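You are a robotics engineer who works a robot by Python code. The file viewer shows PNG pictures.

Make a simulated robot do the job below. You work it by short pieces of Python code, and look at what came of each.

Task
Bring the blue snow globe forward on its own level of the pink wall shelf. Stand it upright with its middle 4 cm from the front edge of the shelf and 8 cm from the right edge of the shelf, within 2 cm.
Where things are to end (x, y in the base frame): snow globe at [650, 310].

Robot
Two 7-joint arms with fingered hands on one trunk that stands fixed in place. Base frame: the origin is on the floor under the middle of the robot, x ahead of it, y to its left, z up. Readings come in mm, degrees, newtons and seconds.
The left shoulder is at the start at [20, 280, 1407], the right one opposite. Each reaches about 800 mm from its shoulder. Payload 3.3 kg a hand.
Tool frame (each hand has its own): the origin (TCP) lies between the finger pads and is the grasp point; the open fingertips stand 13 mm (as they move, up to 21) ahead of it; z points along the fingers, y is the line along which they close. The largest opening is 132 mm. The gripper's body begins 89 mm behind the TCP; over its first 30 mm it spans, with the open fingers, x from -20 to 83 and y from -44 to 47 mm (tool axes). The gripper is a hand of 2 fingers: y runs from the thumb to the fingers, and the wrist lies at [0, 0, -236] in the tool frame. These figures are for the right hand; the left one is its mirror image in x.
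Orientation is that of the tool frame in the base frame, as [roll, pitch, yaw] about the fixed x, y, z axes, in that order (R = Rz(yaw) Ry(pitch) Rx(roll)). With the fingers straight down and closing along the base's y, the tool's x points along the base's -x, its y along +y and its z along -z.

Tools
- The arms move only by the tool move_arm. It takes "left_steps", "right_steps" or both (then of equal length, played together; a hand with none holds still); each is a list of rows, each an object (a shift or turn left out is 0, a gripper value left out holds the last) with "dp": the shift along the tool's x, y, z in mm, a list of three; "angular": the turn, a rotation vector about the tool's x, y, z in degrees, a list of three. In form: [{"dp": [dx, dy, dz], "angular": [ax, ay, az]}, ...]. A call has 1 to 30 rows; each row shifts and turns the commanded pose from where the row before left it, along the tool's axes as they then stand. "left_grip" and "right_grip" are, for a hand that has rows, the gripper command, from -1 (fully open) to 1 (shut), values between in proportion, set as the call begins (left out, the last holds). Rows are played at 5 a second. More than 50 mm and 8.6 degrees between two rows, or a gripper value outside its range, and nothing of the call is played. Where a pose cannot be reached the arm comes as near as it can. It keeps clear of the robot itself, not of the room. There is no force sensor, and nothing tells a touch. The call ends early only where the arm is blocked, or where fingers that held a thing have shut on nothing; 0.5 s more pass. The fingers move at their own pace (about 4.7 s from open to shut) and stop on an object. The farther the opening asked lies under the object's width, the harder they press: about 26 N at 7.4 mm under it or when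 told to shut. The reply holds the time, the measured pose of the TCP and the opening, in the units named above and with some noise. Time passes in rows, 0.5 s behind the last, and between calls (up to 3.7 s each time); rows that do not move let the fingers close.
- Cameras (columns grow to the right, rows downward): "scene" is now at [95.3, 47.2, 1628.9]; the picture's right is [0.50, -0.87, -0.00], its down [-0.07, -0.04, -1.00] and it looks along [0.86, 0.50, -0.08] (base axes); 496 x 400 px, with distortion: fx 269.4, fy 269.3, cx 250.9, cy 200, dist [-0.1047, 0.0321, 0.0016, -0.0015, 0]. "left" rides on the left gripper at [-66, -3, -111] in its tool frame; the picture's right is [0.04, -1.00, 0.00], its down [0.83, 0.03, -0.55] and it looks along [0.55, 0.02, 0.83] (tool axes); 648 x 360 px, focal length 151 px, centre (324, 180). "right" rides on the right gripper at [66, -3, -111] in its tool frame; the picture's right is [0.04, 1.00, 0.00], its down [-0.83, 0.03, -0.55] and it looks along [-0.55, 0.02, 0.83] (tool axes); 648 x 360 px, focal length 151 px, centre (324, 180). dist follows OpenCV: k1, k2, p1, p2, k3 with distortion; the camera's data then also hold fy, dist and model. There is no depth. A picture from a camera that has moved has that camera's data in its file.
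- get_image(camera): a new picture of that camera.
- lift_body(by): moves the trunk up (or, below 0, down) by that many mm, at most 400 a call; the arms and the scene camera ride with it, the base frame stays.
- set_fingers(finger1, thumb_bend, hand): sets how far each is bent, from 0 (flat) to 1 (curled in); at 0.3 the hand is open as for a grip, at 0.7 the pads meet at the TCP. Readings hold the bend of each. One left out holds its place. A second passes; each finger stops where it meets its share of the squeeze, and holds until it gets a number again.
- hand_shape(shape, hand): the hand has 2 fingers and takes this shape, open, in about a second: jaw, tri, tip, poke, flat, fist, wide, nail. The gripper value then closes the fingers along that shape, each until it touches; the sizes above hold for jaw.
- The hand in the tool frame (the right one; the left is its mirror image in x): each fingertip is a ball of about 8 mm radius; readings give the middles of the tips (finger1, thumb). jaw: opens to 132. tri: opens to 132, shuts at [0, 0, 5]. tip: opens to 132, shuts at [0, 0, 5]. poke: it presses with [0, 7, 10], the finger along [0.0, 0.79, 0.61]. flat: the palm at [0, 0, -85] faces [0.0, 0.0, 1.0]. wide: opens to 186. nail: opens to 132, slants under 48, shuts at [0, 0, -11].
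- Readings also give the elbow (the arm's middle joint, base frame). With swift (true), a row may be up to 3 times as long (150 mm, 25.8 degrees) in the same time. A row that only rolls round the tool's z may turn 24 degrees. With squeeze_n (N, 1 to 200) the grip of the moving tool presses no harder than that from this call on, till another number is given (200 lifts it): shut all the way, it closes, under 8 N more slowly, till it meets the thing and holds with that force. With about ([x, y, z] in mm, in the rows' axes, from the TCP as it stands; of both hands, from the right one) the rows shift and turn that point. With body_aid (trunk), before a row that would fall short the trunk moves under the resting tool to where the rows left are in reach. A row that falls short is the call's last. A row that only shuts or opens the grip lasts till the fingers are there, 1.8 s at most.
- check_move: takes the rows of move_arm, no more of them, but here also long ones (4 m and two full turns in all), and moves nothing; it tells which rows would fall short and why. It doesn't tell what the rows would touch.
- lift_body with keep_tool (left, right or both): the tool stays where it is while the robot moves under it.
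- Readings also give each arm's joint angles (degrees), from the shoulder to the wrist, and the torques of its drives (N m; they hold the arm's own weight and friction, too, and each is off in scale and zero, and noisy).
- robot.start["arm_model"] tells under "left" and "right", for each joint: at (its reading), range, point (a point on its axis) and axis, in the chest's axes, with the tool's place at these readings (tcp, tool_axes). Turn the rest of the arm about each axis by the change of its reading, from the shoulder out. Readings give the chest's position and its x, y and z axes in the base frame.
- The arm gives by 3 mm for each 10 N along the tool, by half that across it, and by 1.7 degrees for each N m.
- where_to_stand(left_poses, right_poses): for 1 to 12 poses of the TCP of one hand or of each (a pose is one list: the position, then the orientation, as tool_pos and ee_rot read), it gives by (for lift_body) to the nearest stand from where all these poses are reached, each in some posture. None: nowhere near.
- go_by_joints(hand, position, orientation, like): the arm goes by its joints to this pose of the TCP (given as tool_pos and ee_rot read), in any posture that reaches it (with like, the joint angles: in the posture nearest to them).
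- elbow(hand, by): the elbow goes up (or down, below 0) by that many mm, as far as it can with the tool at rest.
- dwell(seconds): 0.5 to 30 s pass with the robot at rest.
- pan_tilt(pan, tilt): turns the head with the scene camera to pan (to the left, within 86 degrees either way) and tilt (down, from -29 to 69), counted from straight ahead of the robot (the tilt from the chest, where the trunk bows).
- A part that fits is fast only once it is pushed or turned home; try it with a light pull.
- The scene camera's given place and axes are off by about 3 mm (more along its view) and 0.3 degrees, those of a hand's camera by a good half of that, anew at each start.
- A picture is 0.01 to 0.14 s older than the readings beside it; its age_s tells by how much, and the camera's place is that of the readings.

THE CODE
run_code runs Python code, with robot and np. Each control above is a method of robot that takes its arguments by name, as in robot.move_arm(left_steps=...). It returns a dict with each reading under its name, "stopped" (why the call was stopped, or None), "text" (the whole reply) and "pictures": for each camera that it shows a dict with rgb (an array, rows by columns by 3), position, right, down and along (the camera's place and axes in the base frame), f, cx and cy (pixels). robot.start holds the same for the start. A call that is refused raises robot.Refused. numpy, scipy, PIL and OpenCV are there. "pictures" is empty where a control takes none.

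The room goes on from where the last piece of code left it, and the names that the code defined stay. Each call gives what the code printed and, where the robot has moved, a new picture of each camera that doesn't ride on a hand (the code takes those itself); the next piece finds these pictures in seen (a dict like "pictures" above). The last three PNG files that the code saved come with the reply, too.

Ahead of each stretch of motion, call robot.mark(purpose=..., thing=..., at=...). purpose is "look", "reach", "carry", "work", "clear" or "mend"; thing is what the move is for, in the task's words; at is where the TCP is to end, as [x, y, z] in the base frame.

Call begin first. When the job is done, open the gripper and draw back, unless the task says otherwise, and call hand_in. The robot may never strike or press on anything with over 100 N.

Request:
begin()

```text
The code runs in /workdir/runs/start0.
clock: 0.0
left_tool_pos: [350.3, 282.0, 1357.9]
left_ee_rot: [179.9, 0.0, -180.0]
left_opening: 131.8
left_shape: jaw
left_bend: [0.3, 0.3]
left_fingertips: [[0.2, 74.2, 4.7], [0.4, -74.7, 5.1]]
left_joint angles: [151.1, 28.1, -125.1, 99.4, -83.8, 50.3, -123.0]
left_joint torques: [10.49, -2.21, 3.57, -4.0, 0.1, -0.05, -0.13]
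left_elbow: [165.2, 395.7, 1632.9]
right_tool_pos: [446.9, -171.1, 1360.0]
right_ee_rot: [-179.8, -0.1, -180.0]
right_opening: 132.0
right_shape: jaw
right_bend: [0.3, 0.3]
right_fingertips: [[0.0, 74.0, 5.0], [0.7, -73.3, 4.1]]
right_joint angles: [142.1, -4.6, -144.2, 63.3, -67.6, 70.4, 55.4]
right_joint torques: [8.21, 3.96, 0.65, -3.87, -0.05, 0.04, 0.09]
right_elbow: [216.9, -237.5, 1619.8]
trunk travel left (down, up): [-688.0, 73.0]
chest position: [5.7, 0.7, 1406.6]
chest axes: [[1.0, 0.0, -0.0044], [0.0, 1.0, -0.0008], [0.0044, 0.0008, 1.0]]
head pan, tilt: [30.0, 4.1]
at 0 s; pictures: scene
```

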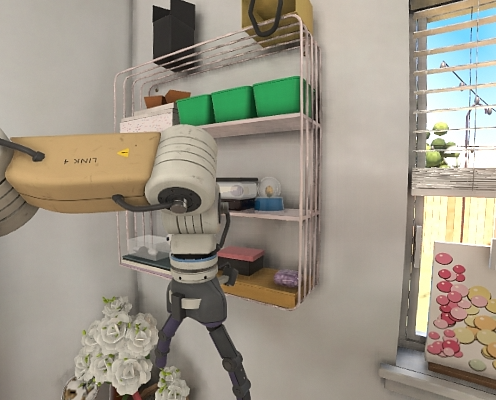

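```python
from PIL import Image
import cv2
print(robot.start.keys())
print(robot.start['arm_model'])
P={}
for c in ['scene','left','right']:
    r=robot.get_image(camera=c)
    p=r['pictures'][c]; P[c]=p
    print(c,{k:v for k,v in p.items() if k!='rgb'})
Image.fromarray(P['scene']['rgb']).resize((1488,1200),Image.LANCZOS).save('s.png')
Image.fromarray(P['scene']['rgb']).crop((200,140,340,260)).resize((1260,1080),Image.BICUBIC).save('s2.png')
Image.fromarray(np.vstack([P['left']['rgb'],P['right']['rgb']])).resize((1296,1440),Image.LANCZOS).save('h.png')
```

```text
dict_keys(['stopped', 'text', 'clock', 'left_tool_pos', 'left_ee_rot', 'left_opening', 'left_shape', 'left_bend', 'left_fingertips', 'left_joint angles', 'left_joint torques', 'left_elbow', 'right_tool_pos', 'right_ee_rot', 'right_opening', 'right_shape', 'right_bend', 'right_fingertips', 'right_joint angles', 'right_joint torques', 'right_elbow', 'trunk travel left (down, up)', 'chest position', 'chest axes', 'head pan, tilt', 'pictures', 'arm_model'])
{'left': {'at': [151.12, 28.11, -125.13, 99.4, -83.75, 50.33, -122.95], 'range': [[-66.0, 170.0], [-23.0, 147.0], [-147.0, 147.0], [2.0, 144.0], [-84.0, 84.0], [-115.0, 115.0], [-172.0, 172.0]], 'point': [[15.1, 213.0, 1.1], [15.1, 279.1, 1.2], [52.0, 320.2, 68.8], [157.9, 395.6, 228.4], [293.9, 249.3, 237.2], [340.0, 279.0, 192.4], [340.4, 279.0, 137.4]], 'axis': [[0.0, -1.0, -0.0008], [-0.8773, -0.0004, 0.4799], [-0.4233, -0.4705, -0.7743], [0.5874, 0.5081, -0.6299], [-0.5302, -0.3463, -0.7739], [-0.5438, 0.8392, -0.003], [-0.0071, -0.001, 1.0]], 'slides': [False, False, False, False, False, False, False], 'tcp': [341.6, 279.2, -43.9], 'tool_axes': [[-1.0, 0.0001, -0.0071], [0.0001, 1.0, 0.001], [0.0071, 0.001, -1.0]]}, 'right': {'at': [142.05, -4.62, -144.18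, 63.29, -67.62, 70.41, 55.36], 'range': [[-66.0, 170.0], [-23.0, 147.0], [-147.0, 147.0], [2.0, 144.0], [-84.0, 84.0], [-115.0, 115.0], [-172.0, 172.0]], 'point': [[15.1, -215.3, 0.8], [15.1, -281.4, 0.7], [68.4, -274.4, 69.6], [210.1, -241.6, 215.2], [380.4, -136.7, 217.7], [435.4, -174.5, 194.3], [435.8, -174.5, 139.3]], 'axis': [[0.0, -1.0, -0.0008], [0.7907, 0.0005, -0.6122], [0.6102, 0.0798, 0.7882], [-0.5027, 0.808, 0.3073], [0.2698, -0.1911, 0.9438], [0.568, 0.823, 0.0043], [0.0065, 0.0007, -1.0]], 'slides': [False, False, False, False, False, False, False], 'tcp': [436.9, -174.4, -42.0], 'tool_axes': [[-1.0, -0.0004, -0.0065], [-0.0004, 1.0, 0.0007], [0.0065, 0.0007, -1.0]]}}
scene {'position': array([  95.3,   47.2, 1628.9]), 'right': array([ 0.5002, -0.8659, -0.001 ]), 'down': array([-0.0657, -0.0368, -0.9972]), 'along': array([ 0.8634,  0.4989, -0.0753]), 'f': 269.4, 'cx': 250.9, 'cy': 200.0, 'fy': 269.3, 'dist': array([-0.1047,  0.0321,  0.0016, -0.0015,  0.    ]), 'model': 'radial', 'age_s': 0.027}
left {'position': array([ 416.7,  277.5, 1468.3]), 'right': array([-4.200e-02, -9.992e-01, -1.000e-04]), 'down': array([-0.8323,  0.0349,  0.5532]), 'along': array([-0.5528,  0.0234, -0.833 ]), 'f': 151.4, 'cx': 324.0, 'cy': 180.0, 'age_s': 0.03}
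right {'position': array([ 380.9, -174.1, 1472.5]), 'right': array([-0.0425,  0.9991, -0.0023]), 'down': array([0.833 , 0.0366, 0.5521]), 'along': array([ 0.5517,  0.0216, -0.8338]), 'f': 151.4, 'cx': 324.0, 'cy': 180.0, 'age_s': 0.036}
at 0 s; pictures: s.png, s2.png, h.png
```

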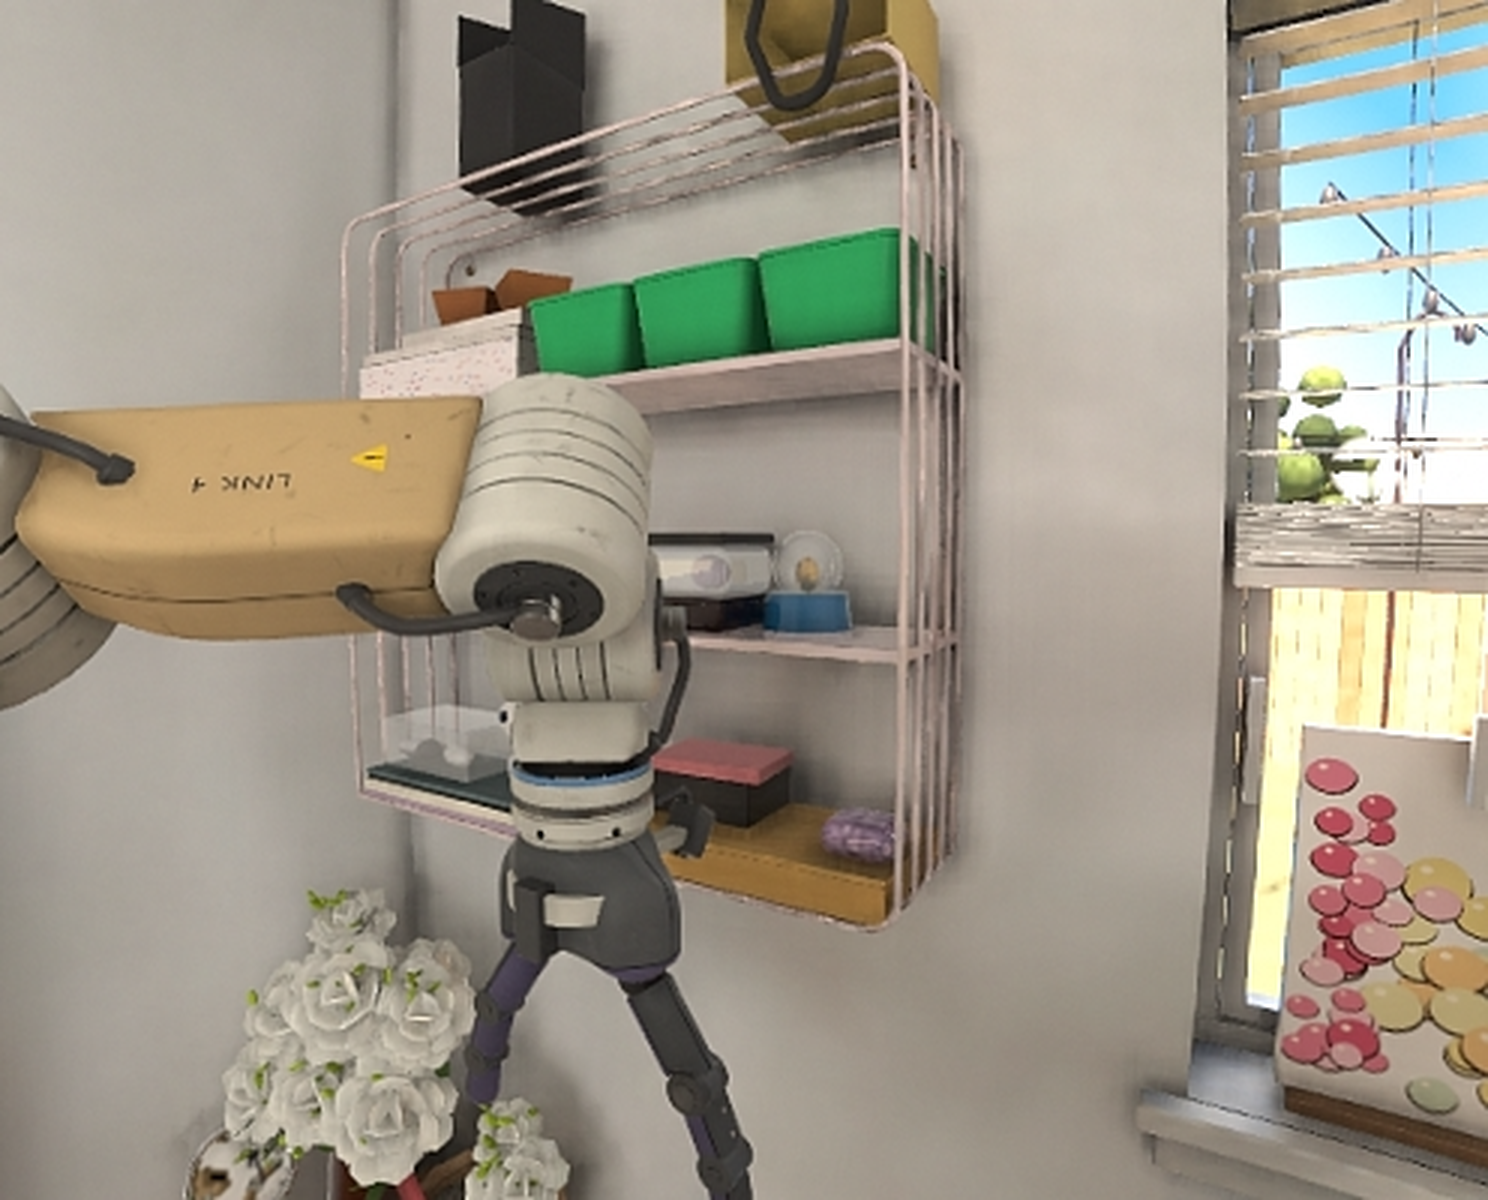

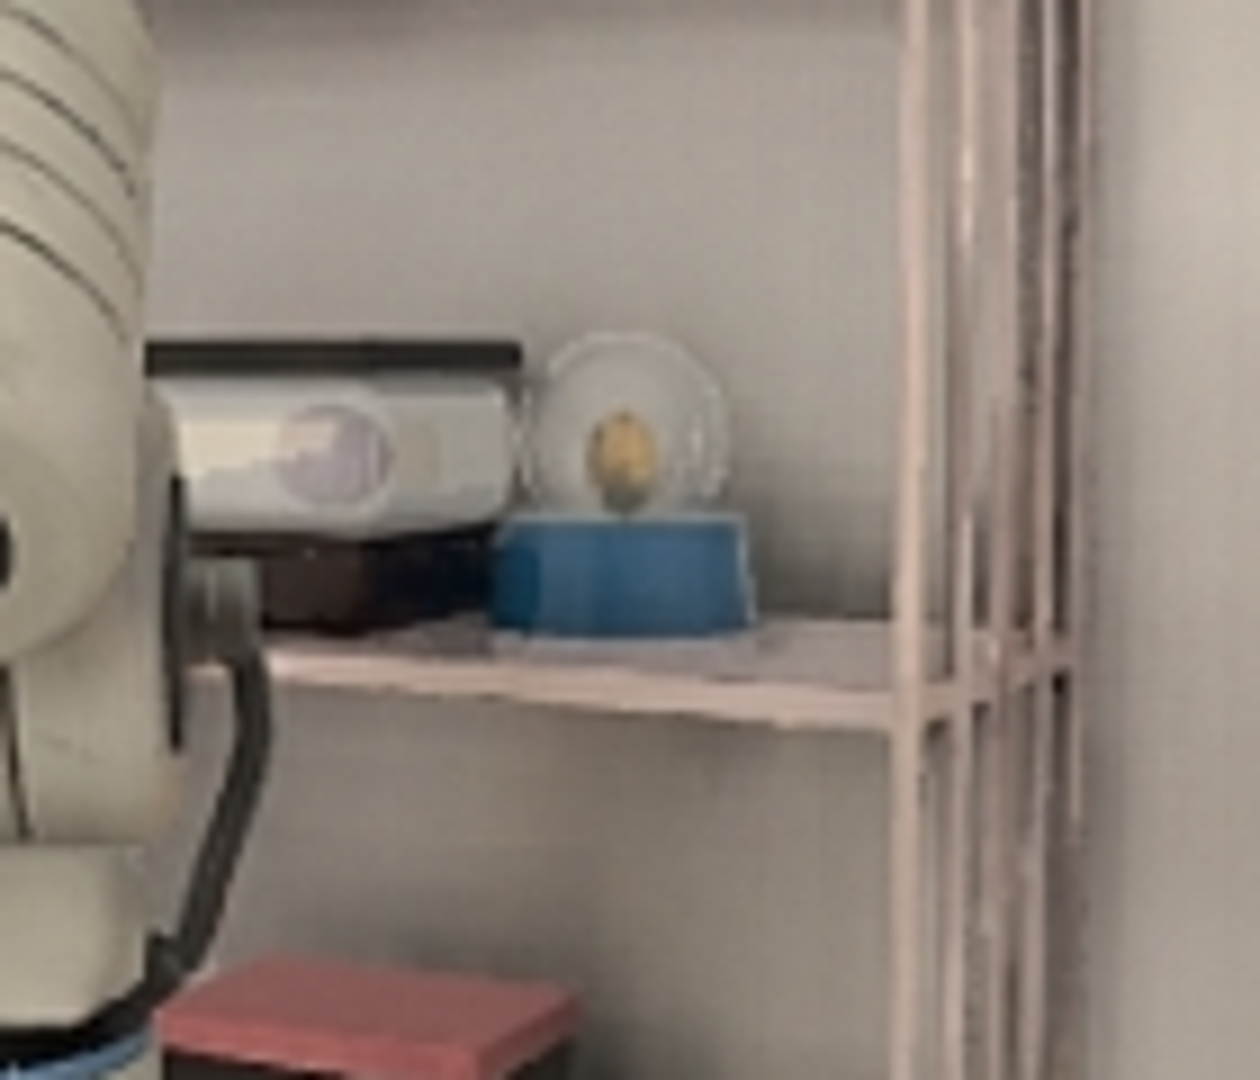

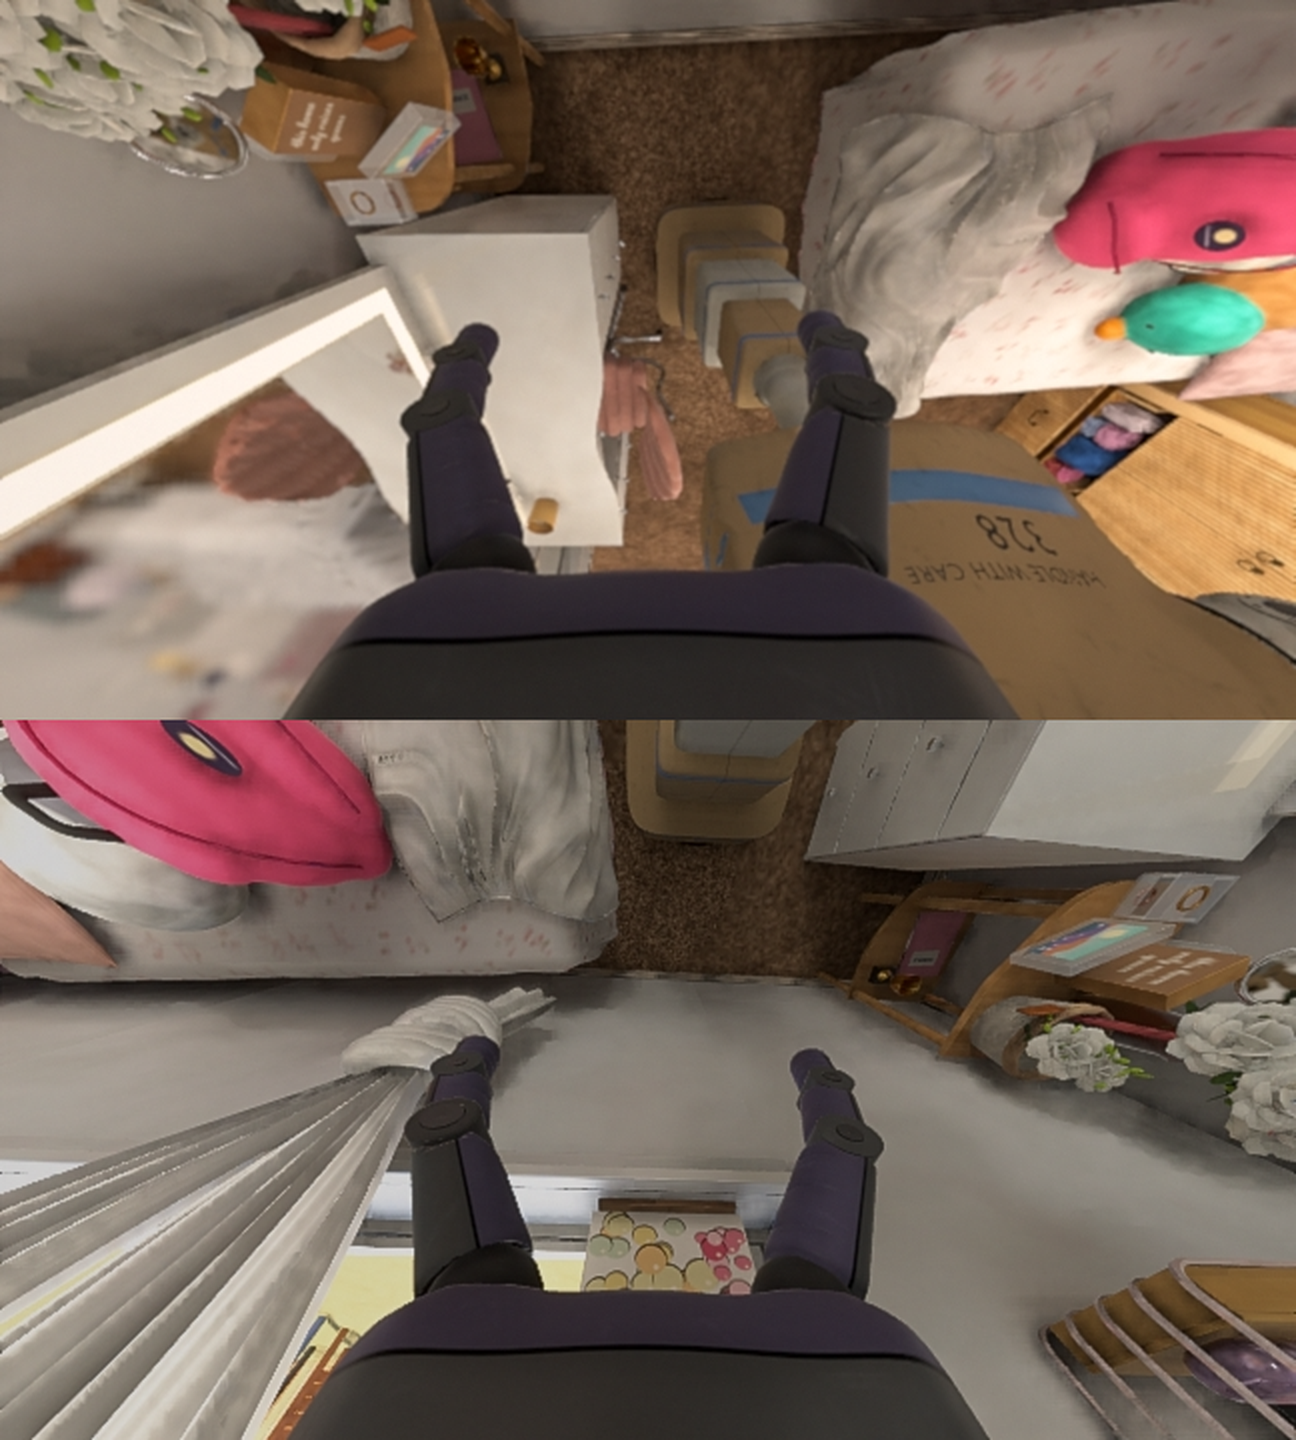

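```python
from scipy.spatial.transform import Rotation as Rot
np.set_printoptions(precision=3,suppress=True,linewidth=150)
def ray(p,u,v):
    if 'dist' in p:
        K=np.array([[p['f'],0,p['cx']],[0,p['fy'],p['cy']],[0,0,1]])
        x,y=cv2.undistortPoints(np.array([[[u,v]]],float),K,np.array(p['dist']))[0,0]
    else:
        x=(u-p['cx'])/p['f'];y=(v-p['cy'])/p['f']
    d=np.array(p['along'])+x*np.array(p['right'])+y*np.array(p['down'])
    return np.array(p['position']),d/np.linalg.norm(d)
def proj(p,X):
    d=np.atleast_2d(X)-np.array(p['position'])
    c=np.stack([d@p['right'],d@p['down'],d@p['along']],1)
    if 'dist' in p:
        K=np.array([[p['f'],0,p['cx']],[0,p['fy'],p['cy']],[0,0,1]])
        return cv2.projectPoints(c,np.zeros(3),np.zeros(3),K,np.array(p['dist']))[0][:,0]
    return np.stack([p['cx']+p['f']*c[:,0]/c[:,2],p['cy']+p['f']*c[:,1]/c[:,2]],1)
def hit(p,u,v,ax,val):
    o,d=ray(p,u,v);return o+d*(val-o[ax])/d[ax]
def tri(rs):
    A=sum(np.eye(3)-np.outer(d,d) for o,d in rs);b=sum((np.eye(3)-np.outer(d,d))@o for o,d in rs)
    X=np.linalg.solve(A,b);return X,[np.linalg.norm(np.cross(X-o,d)) for o,d in rs]
def crop(p,box,s,name):
    im=Image.fromarray(p['rgb']).crop(box);im=im.resize((im.width*s,im.height*s),Image.BICUBIC);im.save(name)
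S=P['scene']
def s3(u,v): return (u/3-.5,v/3-.5)
def s9(u,v): return (200+u/9-.5,140+v/9-.5)
print('front right corner',hit(S,*s9(905,690),0,610))
for z in [1540,1545,1550]:
    print(z,[hit(S,*s9(*q),2,z) for q in [(905,690),(270,648),(1075,645),(890,622),(620,638),(490,625),(755,625)]])
for q in [(900,340),(610,375),(900,50),(350,225),(360,795),(885,930)]:
    print(q,hit(S,*s3(*q),0,610))
crop(P['right'],(500,240,648,360),8,'r.png')
crop(S,(200,220,340,340),9,'s3.png')
```

```text
front right corner [ 610.     230.093 1555.552]
1540 [array([ 719.134,  268.873, 1540.   ]), array([ 714.707,  474.402, 1540.   ]), array([ 845.322,  257.426, 1540.   ]), array([ 881.278,  332.24 , 1540.   ]), array([ 792.878,  391.726, 1540.   ]), array([ 806.022,  447.206, 1540.   ]), array([ 849.919,  368.998, 1540.   ])]
1545 [array([ 684.048,  256.405, 1545.   ]), array([ 679.87 ,  450.375, 1545.   ]), array([ 803.138,  245.602, 1545.   ]), array([ 837.072,  316.209, 1545.   ]), array([ 753.644,  372.349, 1545.   ]), array([ 766.049,  424.709, 1545.   ]), array([ 807.477,  350.899, 1545.   ])]
1550 [array([ 648.962,  243.938, 1550.   ]), array([ 645.033,  426.348, 1550.   ]), array([ 760.955,  233.778, 1550.   ]), array([ 792.866,  300.177, 1550.   ]), array([ 714.41 ,  352.972, 1550.   ]), array([ 726.076,  402.211, 1550.   ]), array([ 765.035,  332.8  , 1550.   ])]
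(900, 340) [ 610.     232.728 1762.056]
(610, 375) [ 610.     479.811 1764.086]
(900, 50) [ 610.     231.35  1957.711]
(350, 225) [ 610.     834.594 1964.08 ]
(360, 795) [ 610.     843.861 1353.047]
(885, 930) [ 610.     237.985 1355.349]
at 0 s; pictures: r.png, s3.png
```

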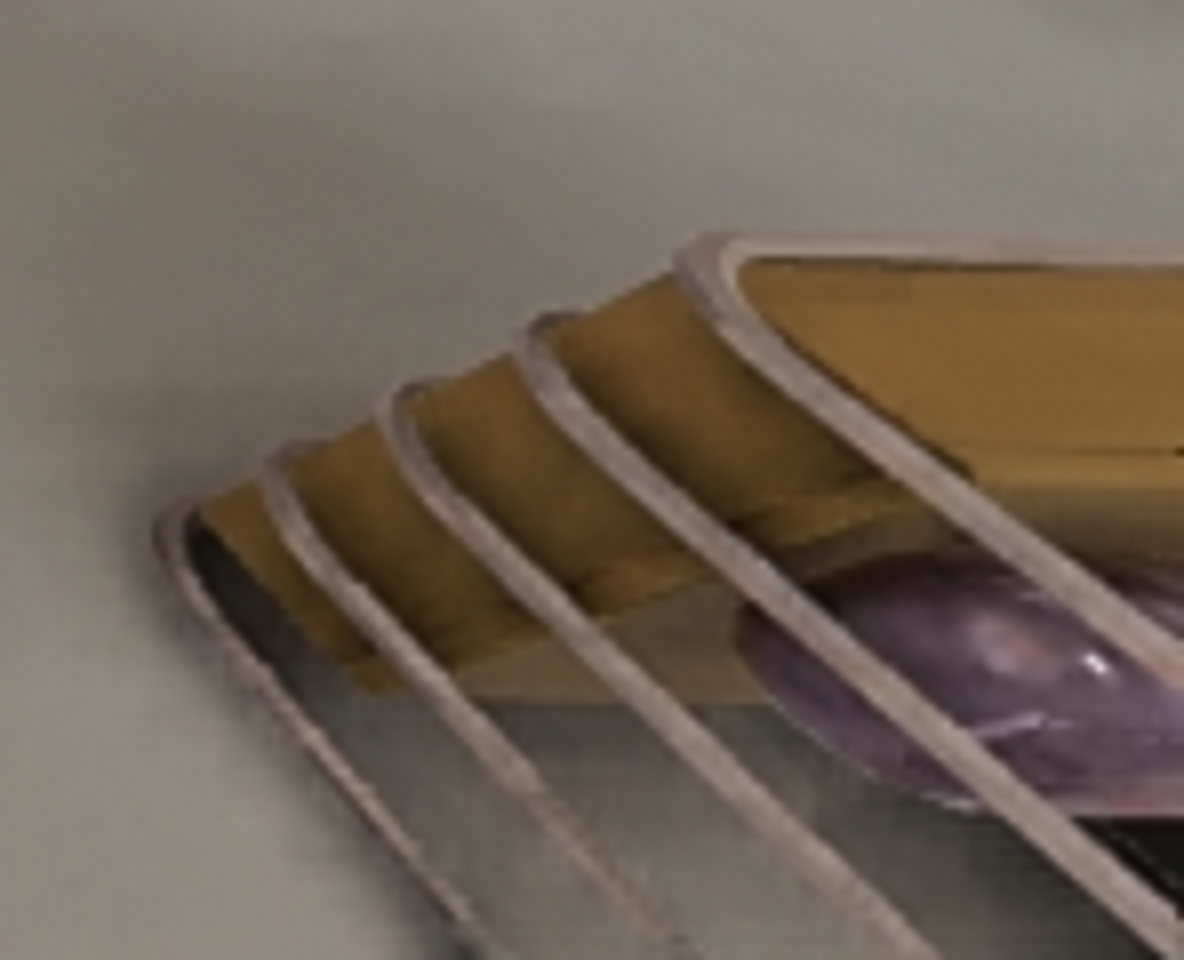

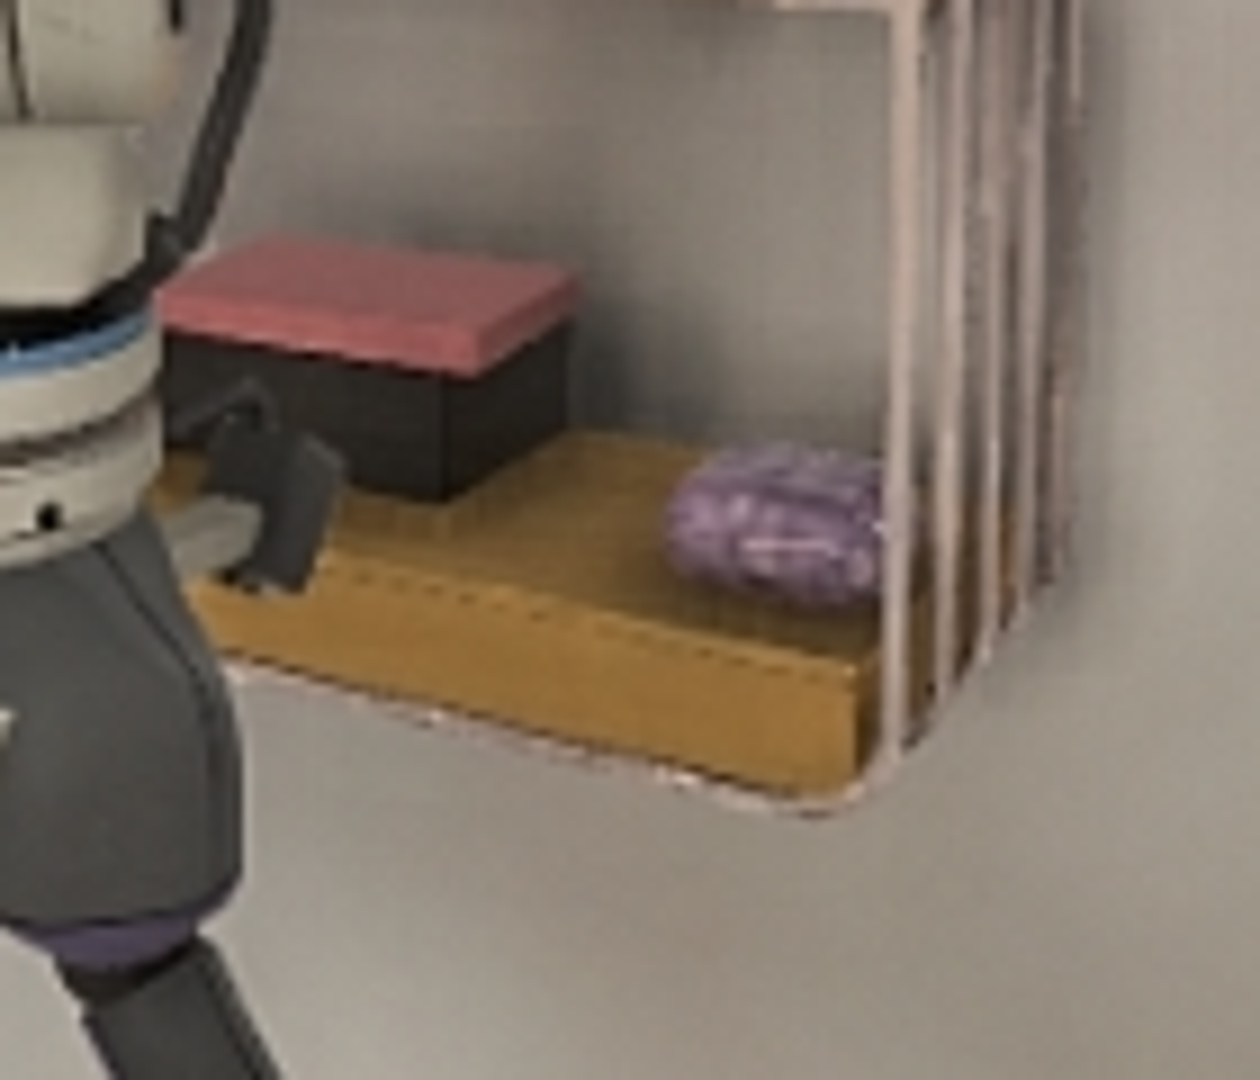

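```python
z=1555.5
print([hit(S,*s9(*q),2,z) for q in [(360,633),(490,615),(620,638),(270,648),(890,622)]])
print([hit(S,*s9(*q),1,230) for q in [(910,500),(965,500),(1005,500),(1045,500),(1080,500)]])
def Rtool(pitch,yaw=0):
    R0=np.array([[0,0,1],[0,1,0],[-1,0,0]],float)
    return Rot.from_euler('z',yaw,degrees=True).as_matrix()@Rot.from_euler('y',pitch,degrees=True).as_matrix()@R0
def rpy(R): return list(Rot.from_matrix(R).as_euler('xyz',degrees=True))
def pose(r,h='left'): return np.array(r[h+'_tool_pos'],float),Rot.from_euler('xyz',r[h+'_ee_rot'],degrees=True).as_matrix()
def rows_from(poses,p0,R0):
    rows=[]
    for p,R in poses:
        rows.append({'dp':[float(a) for a in R0.T@(np.array(p)-p0)],'angular':[float(a) for a in Rot.from_matrix(R0.T@R).as_rotvec(degrees=True)]})
        p0,R0=np.array(p),R
    return rows
def line(p0,R0,p1,R1,n,ease=True):
    rv=Rot.from_matrix(R0.T@R1).as_rotvec();out=[]
    for i in range(1,n+1):
        t=i/n
        if ease: t=0.5*t+0.5*(3*t*t-2*t**3)
        out.append((np.array(p0)+(np.array(p1)-p0)*t,R0@Rot.from_rotvec(rv*t).as_matrix()))
    return out
p0,R0=pose(robot.start)
for pit in [5,15,25]:
    R=Rtool(pit)
    print(pit,robot.where_to_stand(left_poses=[[705,347,1575]+rpy(R),[650,310,1575]+rpy(R),[540,340,1610]+rpy(R)])['text'])
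    ps=line(p0,R0,[530,340,1620],R,14)+line(np.array([530,340,1620]),R,[705,347,1575],R,6)+line(np.array([705,347,1575]),R,[650,310,1575],R,3)
    print(robot.check_move(left_steps=rows_from(ps,p0,R0))['text'])
```

```text
[array([ 647.329,  398.331, 1555.5  ]), array([ 705.441,  390.598, 1555.5  ]), array([ 671.253,  331.657, 1555.5  ]), array([ 606.712,  399.918, 1555.5  ]), array([ 744.24 ,  282.542, 1555.5  ])]
[array([ 611.404,  230.   , 1598.148]), array([ 650.2  ,  230.   , 1596.234]), array([ 681.689,  230.   , 1594.683]), array([ 716.421,  230.   , 1592.973]), array([ 749.887,  230.   , 1591.326])]
5 by: 0.0
every row is in reach
left fingertips at the last pose, as now bent (base frame): [[654.0, 382.0, 1575.0], [654.0, 233.0, 1576.0]]
15 by: 0.0
every row is in reach
left fingertips at the last pose, as now bent (base frame): [[654.0, 382.0, 1575.0], [654.0, 233.0, 1575.0]]
25 by: None
every row is in reach
left fingertips at the last pose, as now bent (base frame): [[654.0, 382.0, 1574.0], [653.0, 233.0, 1574.0]]
at 0 s; pictures: scene
```

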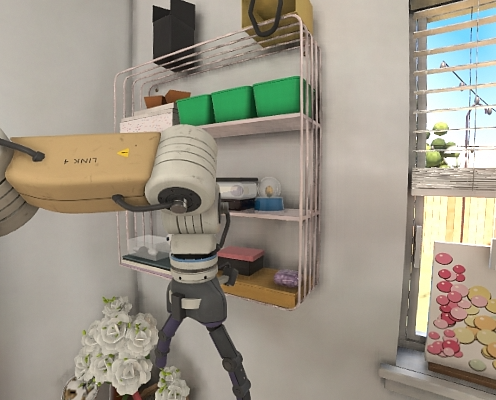

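```python
R1=Rtool(12,12);p1=np.array([555,313,1607.])
rows=rows_from(line(p0,R0,p1,R1,14),p0,R0)
print(robot.check_move(left_steps=rows)['text'])
robot.mark(purpose='reach',thing='blue snow globe',at=list(p1))
r=robot.move_arm(left_steps=rows,left_grip=-0.45)
print(r['text'])
cp,cR=p1,R1
L1=robot.get_image(camera='left')['pictures']['left']
S1=robot.get_image(camera='scene')['pictures']['scene']
crop(L1,(0,0,648,360),2,'l.png');crop(L1,(230,60,420,220),7,'l2.png');crop(S1,(0,0,496,400),3,'s.png')
```

```text
every row is in reach
left fingertips at the last pose, as now bent (base frame): [[544.0, 385.0, 1607.0], [575.0, 239.0, 1607.0]]
clock: 4.0
left_tool_pos: [554.7, 312.2, 1607.4]
left_ee_rot: [179.6, 77.8, -168.2]
left_opening: 93.3
left_shape: jaw
left_bend: [0.41, 0.42]
left_fingertips: [[0.3, 55.0, 6.0], [-0.1, -55.5, 4.9]]
left_joint angles: [155.9, 30.7, -116.5, 96.0, -69.5, -18.3, -110.5]
left_joint torques: [10.57, -3.57, 3.94, -4.62, 0.59, -0.71, -0.06]
left_elbow: [139.6, 405.6, 1640.7]
right_tool_pos: [447.1, -171.0, 1360.2]
right_ee_rot: [-179.8, -0.2, -180.0]
right_opening: 132.0
right_shape: jaw
right_bend: [0.3, 0.3]
right_fingertips: [[0.0, 74.0, 5.0], [0.7, -73.3, 4.1]]
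right_joint angles: [142.0, -4.8, -144.4, 63.1, -67.6, 70.6, 55.3]
right_joint torques: [8.61, 4.38, 0.98, -3.43, -0.1, -0.01, 0.09]
right_elbow: [214.9, -239.9, 1619.1]
left joints allow a turn about the tool's z of: [70.0, -290.0]
trunk travel left (down, up): [-688.0, 73.0]
chest position: [5.7, 0.7, 1407.1]
chest axes: [[1.0, 0.0, -0.0043], [0.0, 1.0, -0.0008], [0.0043, 0.0008, 1.0]]
head pan, tilt: [30.0, 4.1]
at 4 s; pictures: scene, l.png, l2.png, s.png
```

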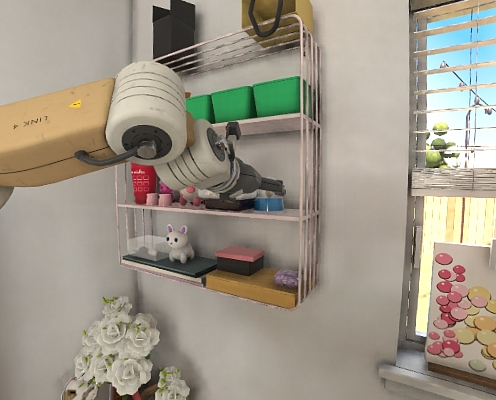

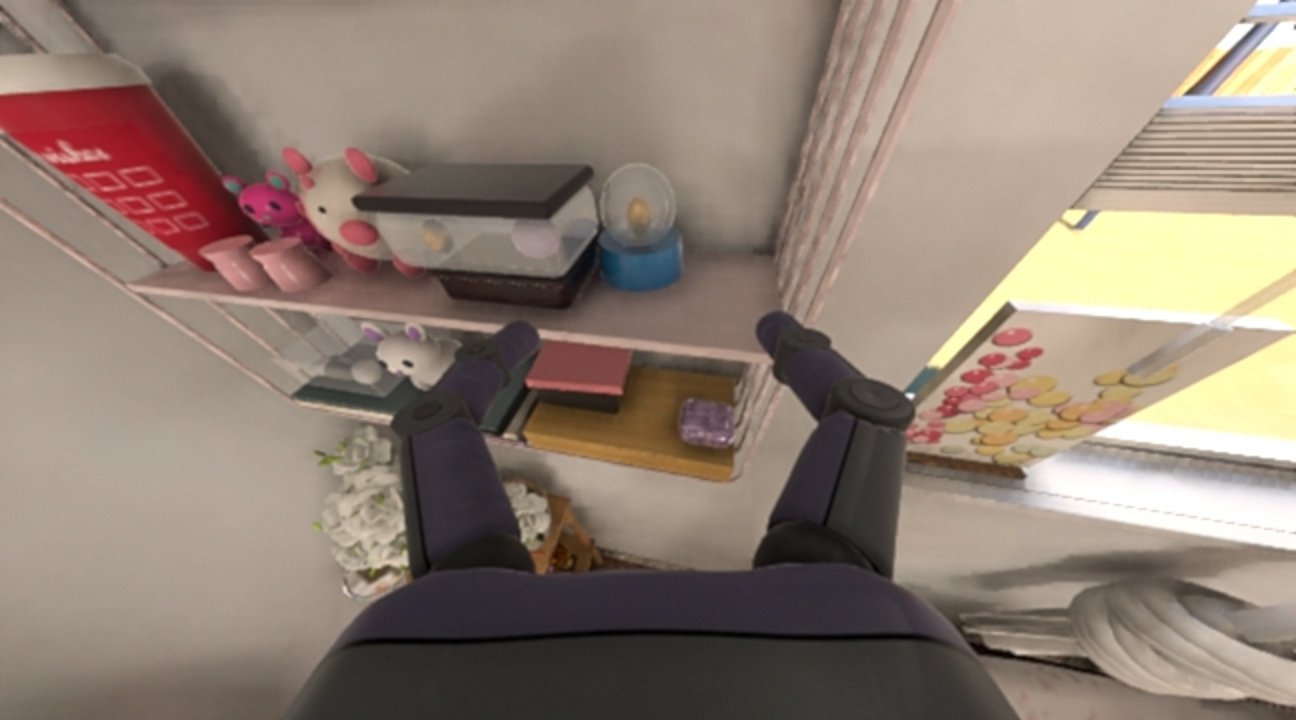

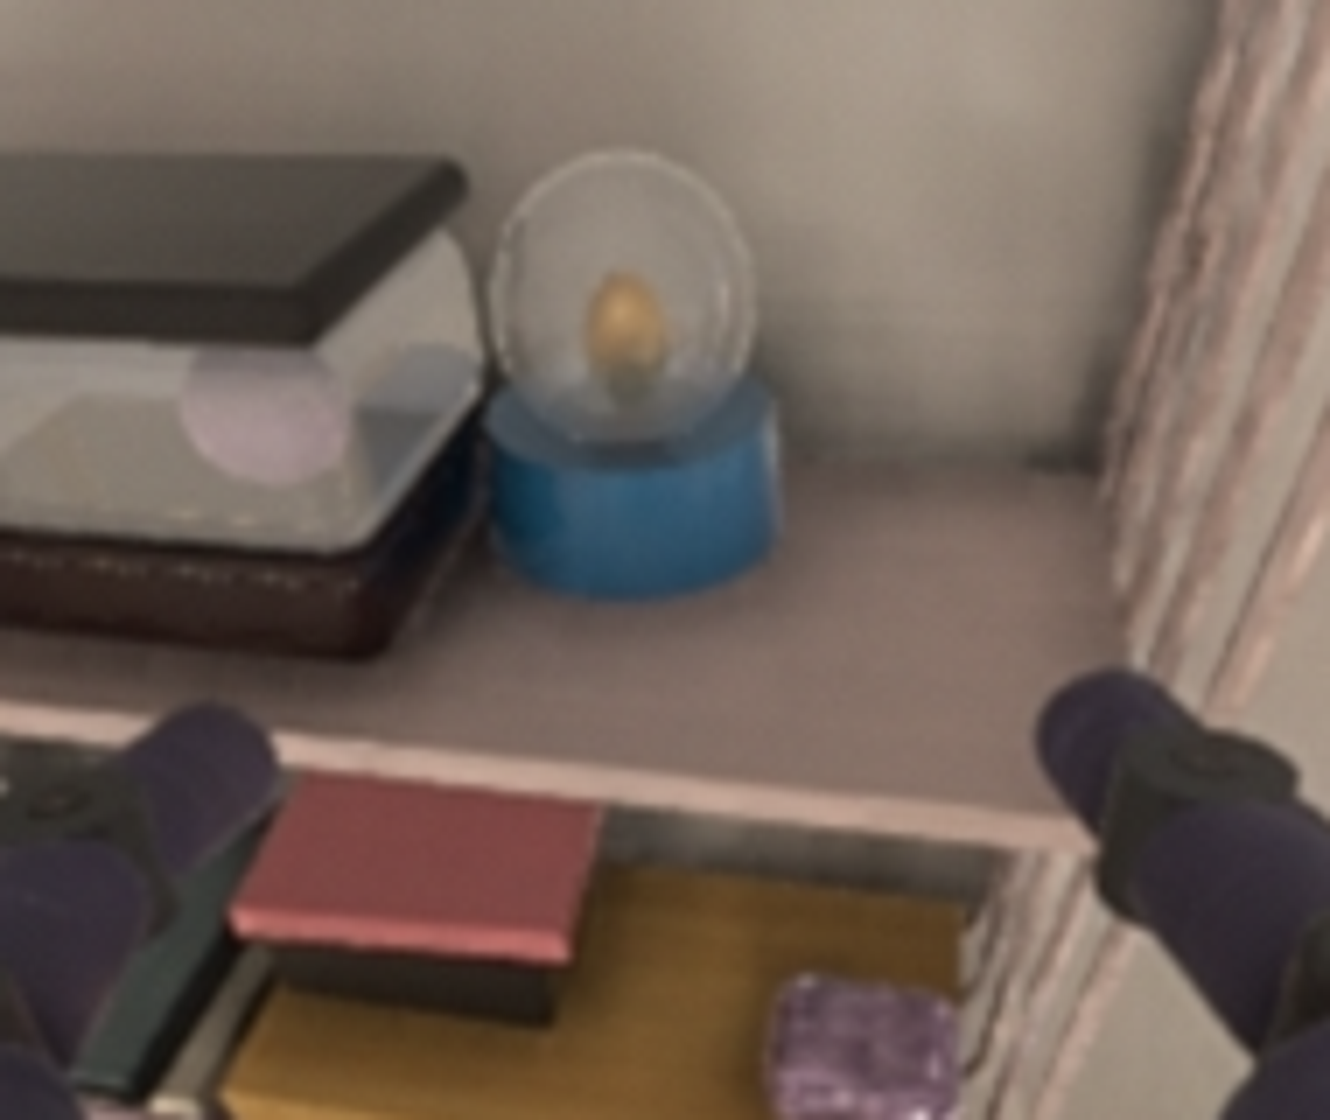

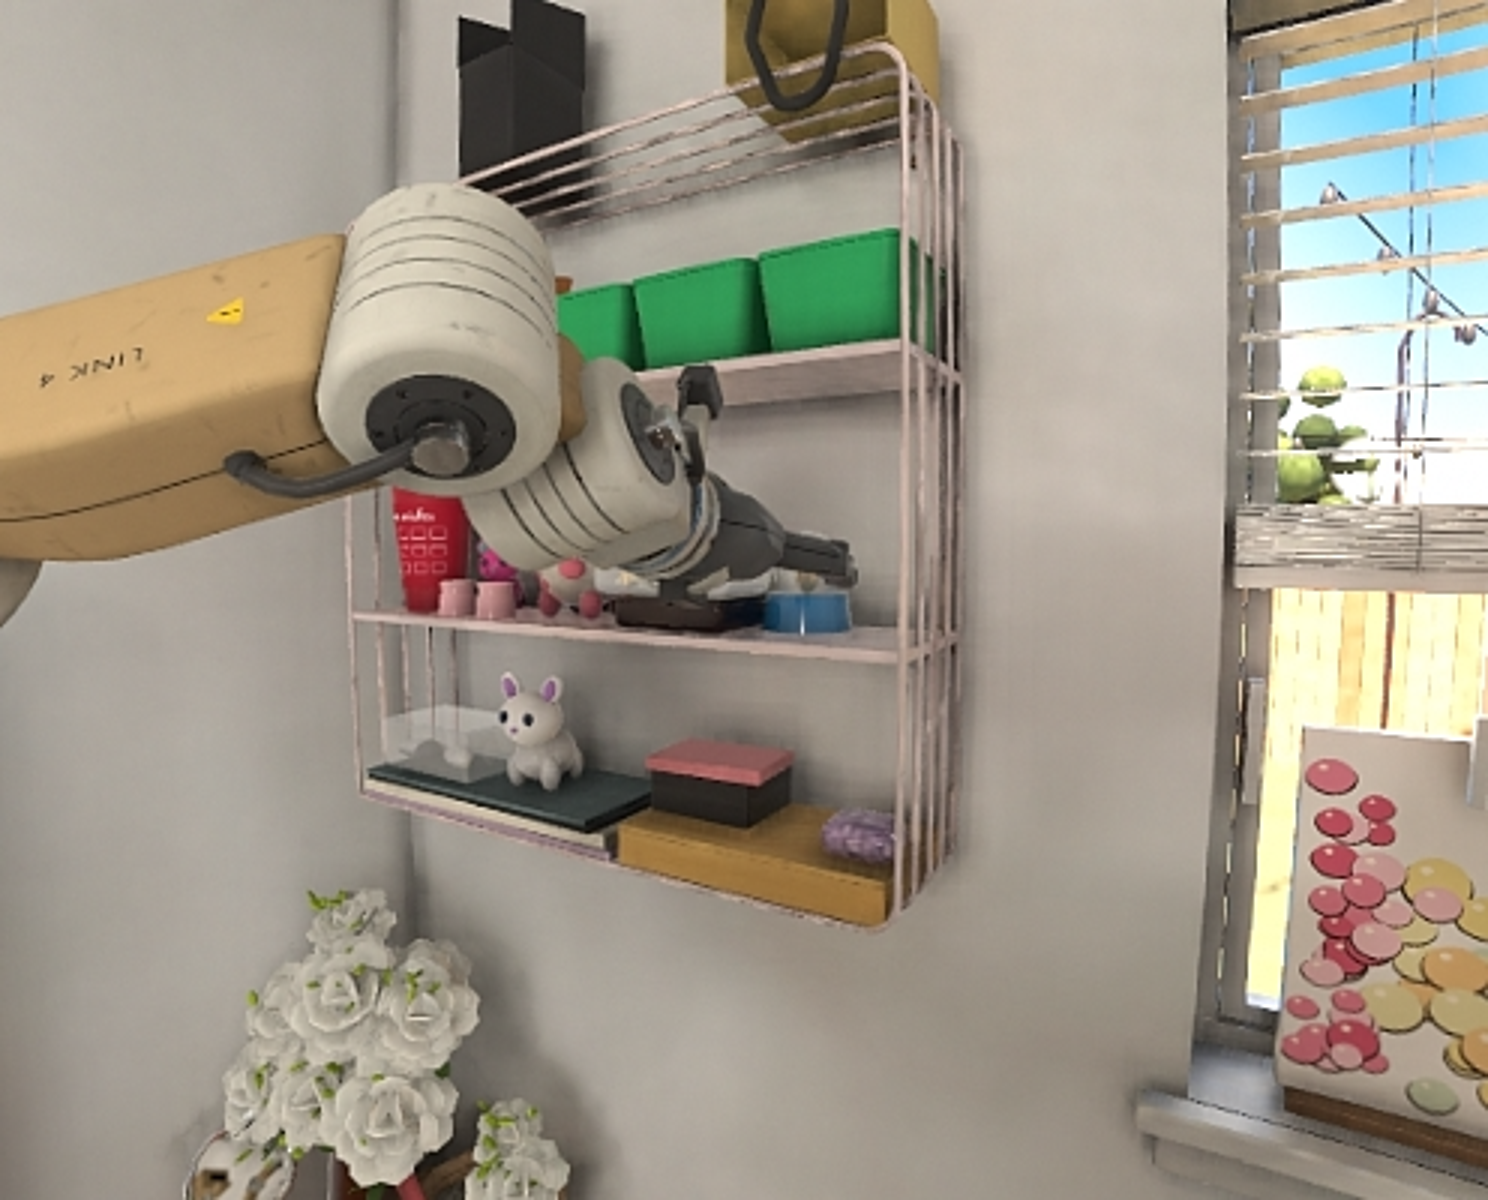

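```python
def l7(u,v): return (230+u/7-.5,60+v/7-.5)
def l2(u,v): return (u/2-.5,v/2-.5)
print({k:v for k,v in L1.items() if k!='rgb'})
for n,a,b in [('egg',(624,450),(625,320)),('sphere',(625,437),(622,297)),('lid back',(522,352),(462,178)),('pink ball',(335,455),(265,405)),('tank bottom fr',(360,633),(372,658))]:
    print(n,tri([ray(S,*s9(*a)),ray(L1,*l7(*b))]))
print('pink box fr',tri([ray(S,200+478/9-.5,220+330/9-.5),ray(L1,*l7(570,935))]))
print('pink box fl',tri([ray(S1,*s3(648,758)),ray(L1,*l7(232,905))]))
print('shelf fl',tri([ray(S1,*s3(352,613)),ray(L1,*l2(128,285))]))
for z in [1552,1555.5,1559]:
    print(z,[hit(L1,*l7(*q),2,z) for q in [(0,703),(1050,817),(630,600),(490,530),(780,520),(900,468),(1100,470),(372,658),(0,630),(480,520)]])
for z in [1632,1637]:
    print('lid',z,[hit(L1,*l7(*q),2,z) for q in [(305,290),(455,157)]],hit(L1,*l2(355,198),2,z))
a=ray(L1,*l7(488,300))[1];b=ray(L1,*l7(757,300))[1];print(np.degrees(np.arccos(a@b)))
crop(L1,(280,70,360,160),14,'l2.png')
```

```text
{'position': array([ 462.2,  289.5, 1695.4]), 'right': array([ 0.201, -0.979, -0.041]), 'down': array([-0.708, -0.116, -0.696]), 'along': array([ 0.677,  0.169, -0.717]), 'f': 151.4, 'cx': 324.0, 'cy': 180.0, 'age_s': 0.053}
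egg (array([ 716.464,  353.654, 1603.3  ]), [np.float64(0.7685177307525641), np.float64(0.7685177307527774)])
sphere (array([ 720.354,  355.137, 1606.943]), [np.float64(0.6412135036219619), np.float64(0.6412135036219511)])
lid back (array([ 721.484,  390.16 , 1631.109]), [np.float64(1.3275848569525417), np.float64(1.3275848569526845)])
pink ball (array([ 663.363,  418.573, 1602.877]), [np.float64(1.6912745728885974), np.float64(1.6912745728887408)])
tank bottom fr (array([ 641.333,  396.843, 1556.095]), [np.float64(1.9632757715853566), np.float64(1.9632757715854545)])
pink box fr (array([ 659.491,  369.121, 1440.822]), [np.float64(0.5930053323146546), np.float64(0.5930053323149417)])
pink box fl (array([ 656.281,  482.696, 1437.064]), [np.float64(1.806593142679203), np.float64(1.8065931426792619)])
shelf fl (array([ 614.11 ,  849.715, 1554.281]), [np.float64(0.8139413333748189), np.float64(0.8139413333744877)])
1552 [array([ 616.715,  479.895, 1552.   ]), array([ 616.352,  251.946, 1552.   ]), array([ 677.32 ,  347.466, 1552.   ]), array([ 705.018,  392.33 , 1552.   ]), array([ 720.16,  316.22, 1552.  ]), array([ 753.243,  286.414, 1552.   ]), array([ 758.578,  232.172, 1552.   ]), array([ 645.429,  401.65 , 1552.   ]), array([ 642.866,  498.548, 1552.   ]), array([ 709.796,  396.748, 1552.   ])]
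1555.5 [array([ 612.944,  475.248, 1555.5  ]), array([ 612.59 ,  252.863, 1555.5  ]), array([ 672.07 ,  346.051, 1555.5  ]), array([ 699.091,  389.82 , 1555.5  ]), array([ 713.864,  315.568, 1555.5  ]), array([ 746.139,  286.49 , 1555.5  ]), array([ 751.344,  233.571, 1555.5  ]), array([ 640.957,  398.913, 1555.5  ]), array([ 638.457,  493.446, 1555.5  ]), array([ 703.753,  394.13 , 1555.5  ])]
1559 [array([ 609.173,  470.601, 1559.   ]), array([ 608.828,  253.78 , 1559.   ]), array([ 666.819,  344.636, 1559.   ]), array([ 693.165,  387.31 , 1559.   ]), array([ 707.568,  314.916, 1559.   ]), array([ 739.036,  286.565, 1559.   ]), array([ 744.11,  234.97, 1559.  ]), array([ 636.485,  396.175, 1559.   ]), array([ 634.047,  488.344, 1559.   ]), array([ 697.71 ,  391.513, 1559.   ])]
lid 1632 [array([ 645.112,  393.87 , 1632.   ]), array([ 731.824,  396.404, 1632.   ])] [ 643.283  537.405 1632.   ]
lid 1637 [array([ 630.687,  385.639, 1637.   ]), array([ 710.56 ,  387.973, 1637.   ])] [ 629.002  517.854 1637.   ]
12.871614692868413
at 4 s; pictures: l2.png
```

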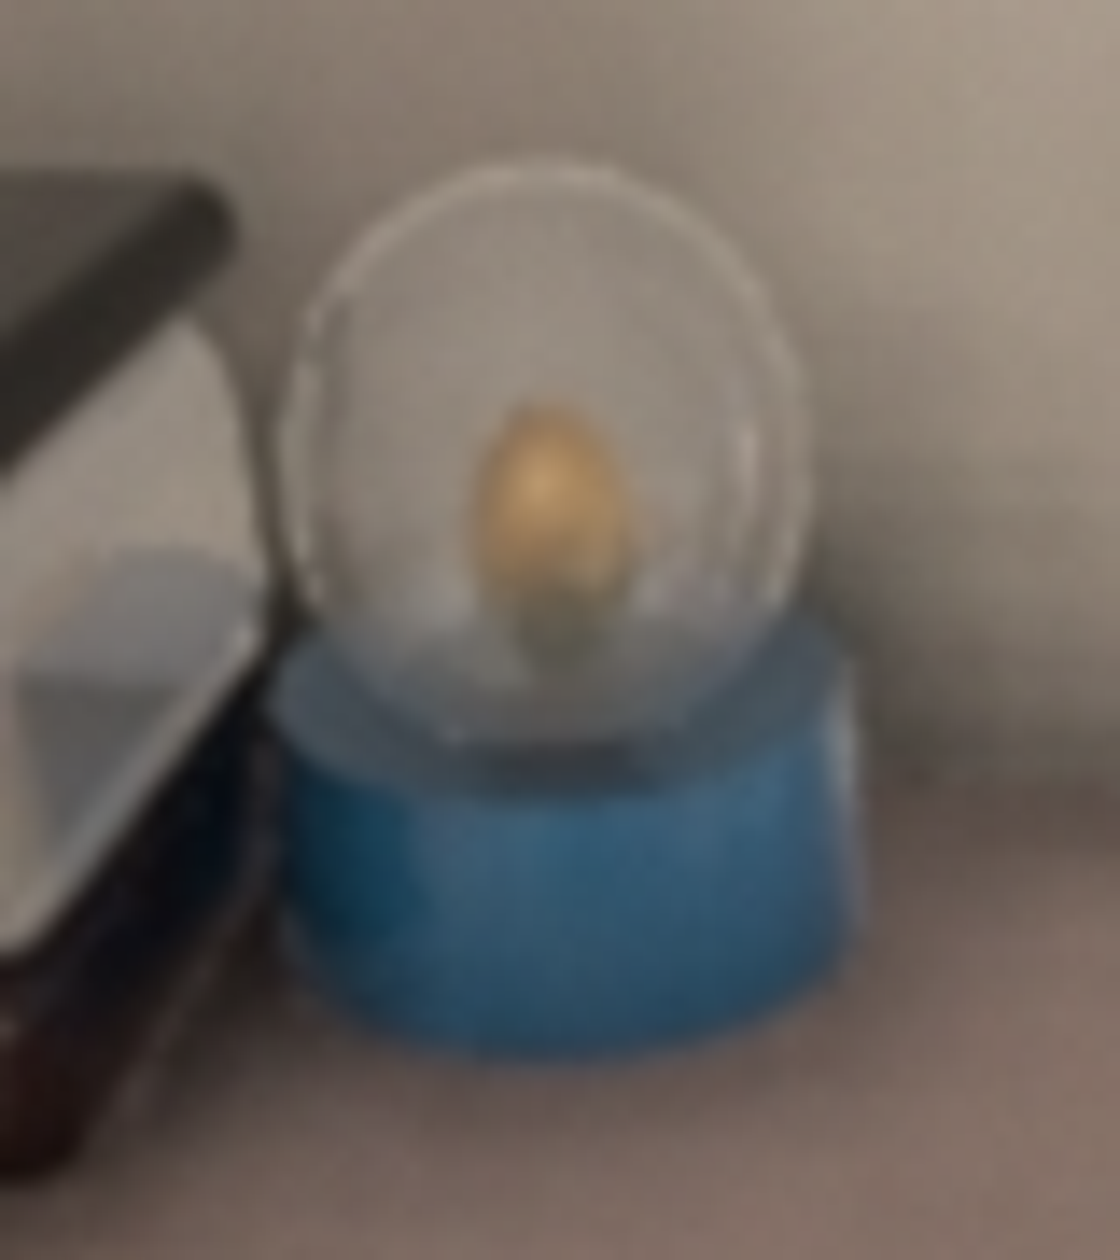

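```python
from scipy.optimize import least_squares
def l14(u,v): return (280+u/14-.5,70+v/14-.5)
def tool_hit(p,rd,u,v,x):
    pp,RR=pose(rd);o,d=ray(p,u,v);o=RR.T@(o-pp);d=RR.T@d
    return o+d*(x-o[0])/d[0]
for x in [-9,-12]:
    print('93',x,[tool_hit(L1,r,*l2(*q),x) for q in [(430,410),(880,397),(478,350),(808,338)]])
    print('132',x,[tool_hit(P['left'],robot.start,*l2(*q),x) for q in [(435,408),(862,395),(455,347),(840,335)]])
print('tips',[tool_hit(L1,r,*l7(*q),0) for q in [(212,765),(1105,735),(278,765),(1035,735)]])
# average frames for less grain
def avg(cam,n=6):
    ps=[robot.get_image(camera=cam)['pictures'][cam] for _ in range(n)]
    q=dict(ps[0]);q['rgb']=np.mean([p['rgb'].astype(float) for p in ps],0).round().astype(np.uint8)
    for k in ['position','right','down','along']: q[k]=np.mean([p[k] for p in ps],0)
    return q
L1a=avg('left')
sphL=[(545,158),(400,215),(310,330),(278,450),(310,600),(700,215),(785,340),(815,470),(785,610)]
botL=[(300,965),(380,1028),(470,1052),(560,1060),(660,1050),(760,1015),(840,955)]
topL=[(275,715),(340,765),(440,795),(560,802),(680,785),(780,740),(835,685)]
sphS=[(625,332),(550,365),(522,435),(540,495),(700,365),(730,435),(715,495)]
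def res(x):
    cx,cy,zs,rs,rb,rt,zt,z0=x;C=np.array([cx,cy,zs]);e=[]
    for q in sphL: o,d=ray(L1a,*l14(*q));e.append(np.linalg.norm(np.cross(C-o,d))-rs)
    for q in sphS: o,d=ray(S,*s9(*q));e.append(.3*(np.linalg.norm(np.cross(C-o,d))-rs))
    for q in botL: e.append(np.linalg.norm(hit(L1a,*l14(*q),2,z0)[:2]-C[:2])-rb)
    for q in topL: e.append(np.linalg.norm(hit(L1a,*l14(*q),2,zt)[:2]-C[:2])-rt)
    e.append((z0-1556)*1)
    return e
f=least_squares(res,[711,353,1608,30,38,36,1587,1556]);print(f.x,np.abs(f.fun).max())
im=Image.fromarray(np.clip(L1a['rgb'].astype(float)**.8*3.6,0,255).astype(np.uint8)).crop((250,70,350,165)).resize((1300,1235),Image.BICUBIC);im.save('l2.png')
```

```text
93 -9 [array([ -9.   ,  62.235, -47.311]), array([ -9.   , -63.886, -47.922]), array([ -9.   ,  63.934, -14.479]), array([ -9.   , -58.833, -14.465])]
132 -9 [array([ -9.   ,  60.254, -44.557]), array([ -9.   , -61.801, -45.026]), array([-9.   , 73.472, -9.169]), array([ -9.   , -73.415, -10.998])]
93 -12 [array([-12.   ,  58.82 , -50.704]), array([-12.   , -60.65 , -51.282]), array([-12.   ,  60.43 , -19.603]), array([-12.   , -55.864, -19.589])]
132 -12 [array([-12.   ,  56.879, -47.998]), array([-12.   , -58.796, -48.443]), array([-12.   ,  69.407, -14.46 ]), array([-12.   , -69.803, -16.193])]
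tips [array([ 0.   , 58.911,  9.846]), array([  0.   , -56.937,   9.033]), array([ 0.   , 49.986,  9.181]), array([  0.   , -48.229,   9.725])]
[ 709.304  352.524 1607.495   30.132   37.602   34.067 1586.047 1555.558] 1.2295296932527855
at 4 s; pictures: l2.png
```

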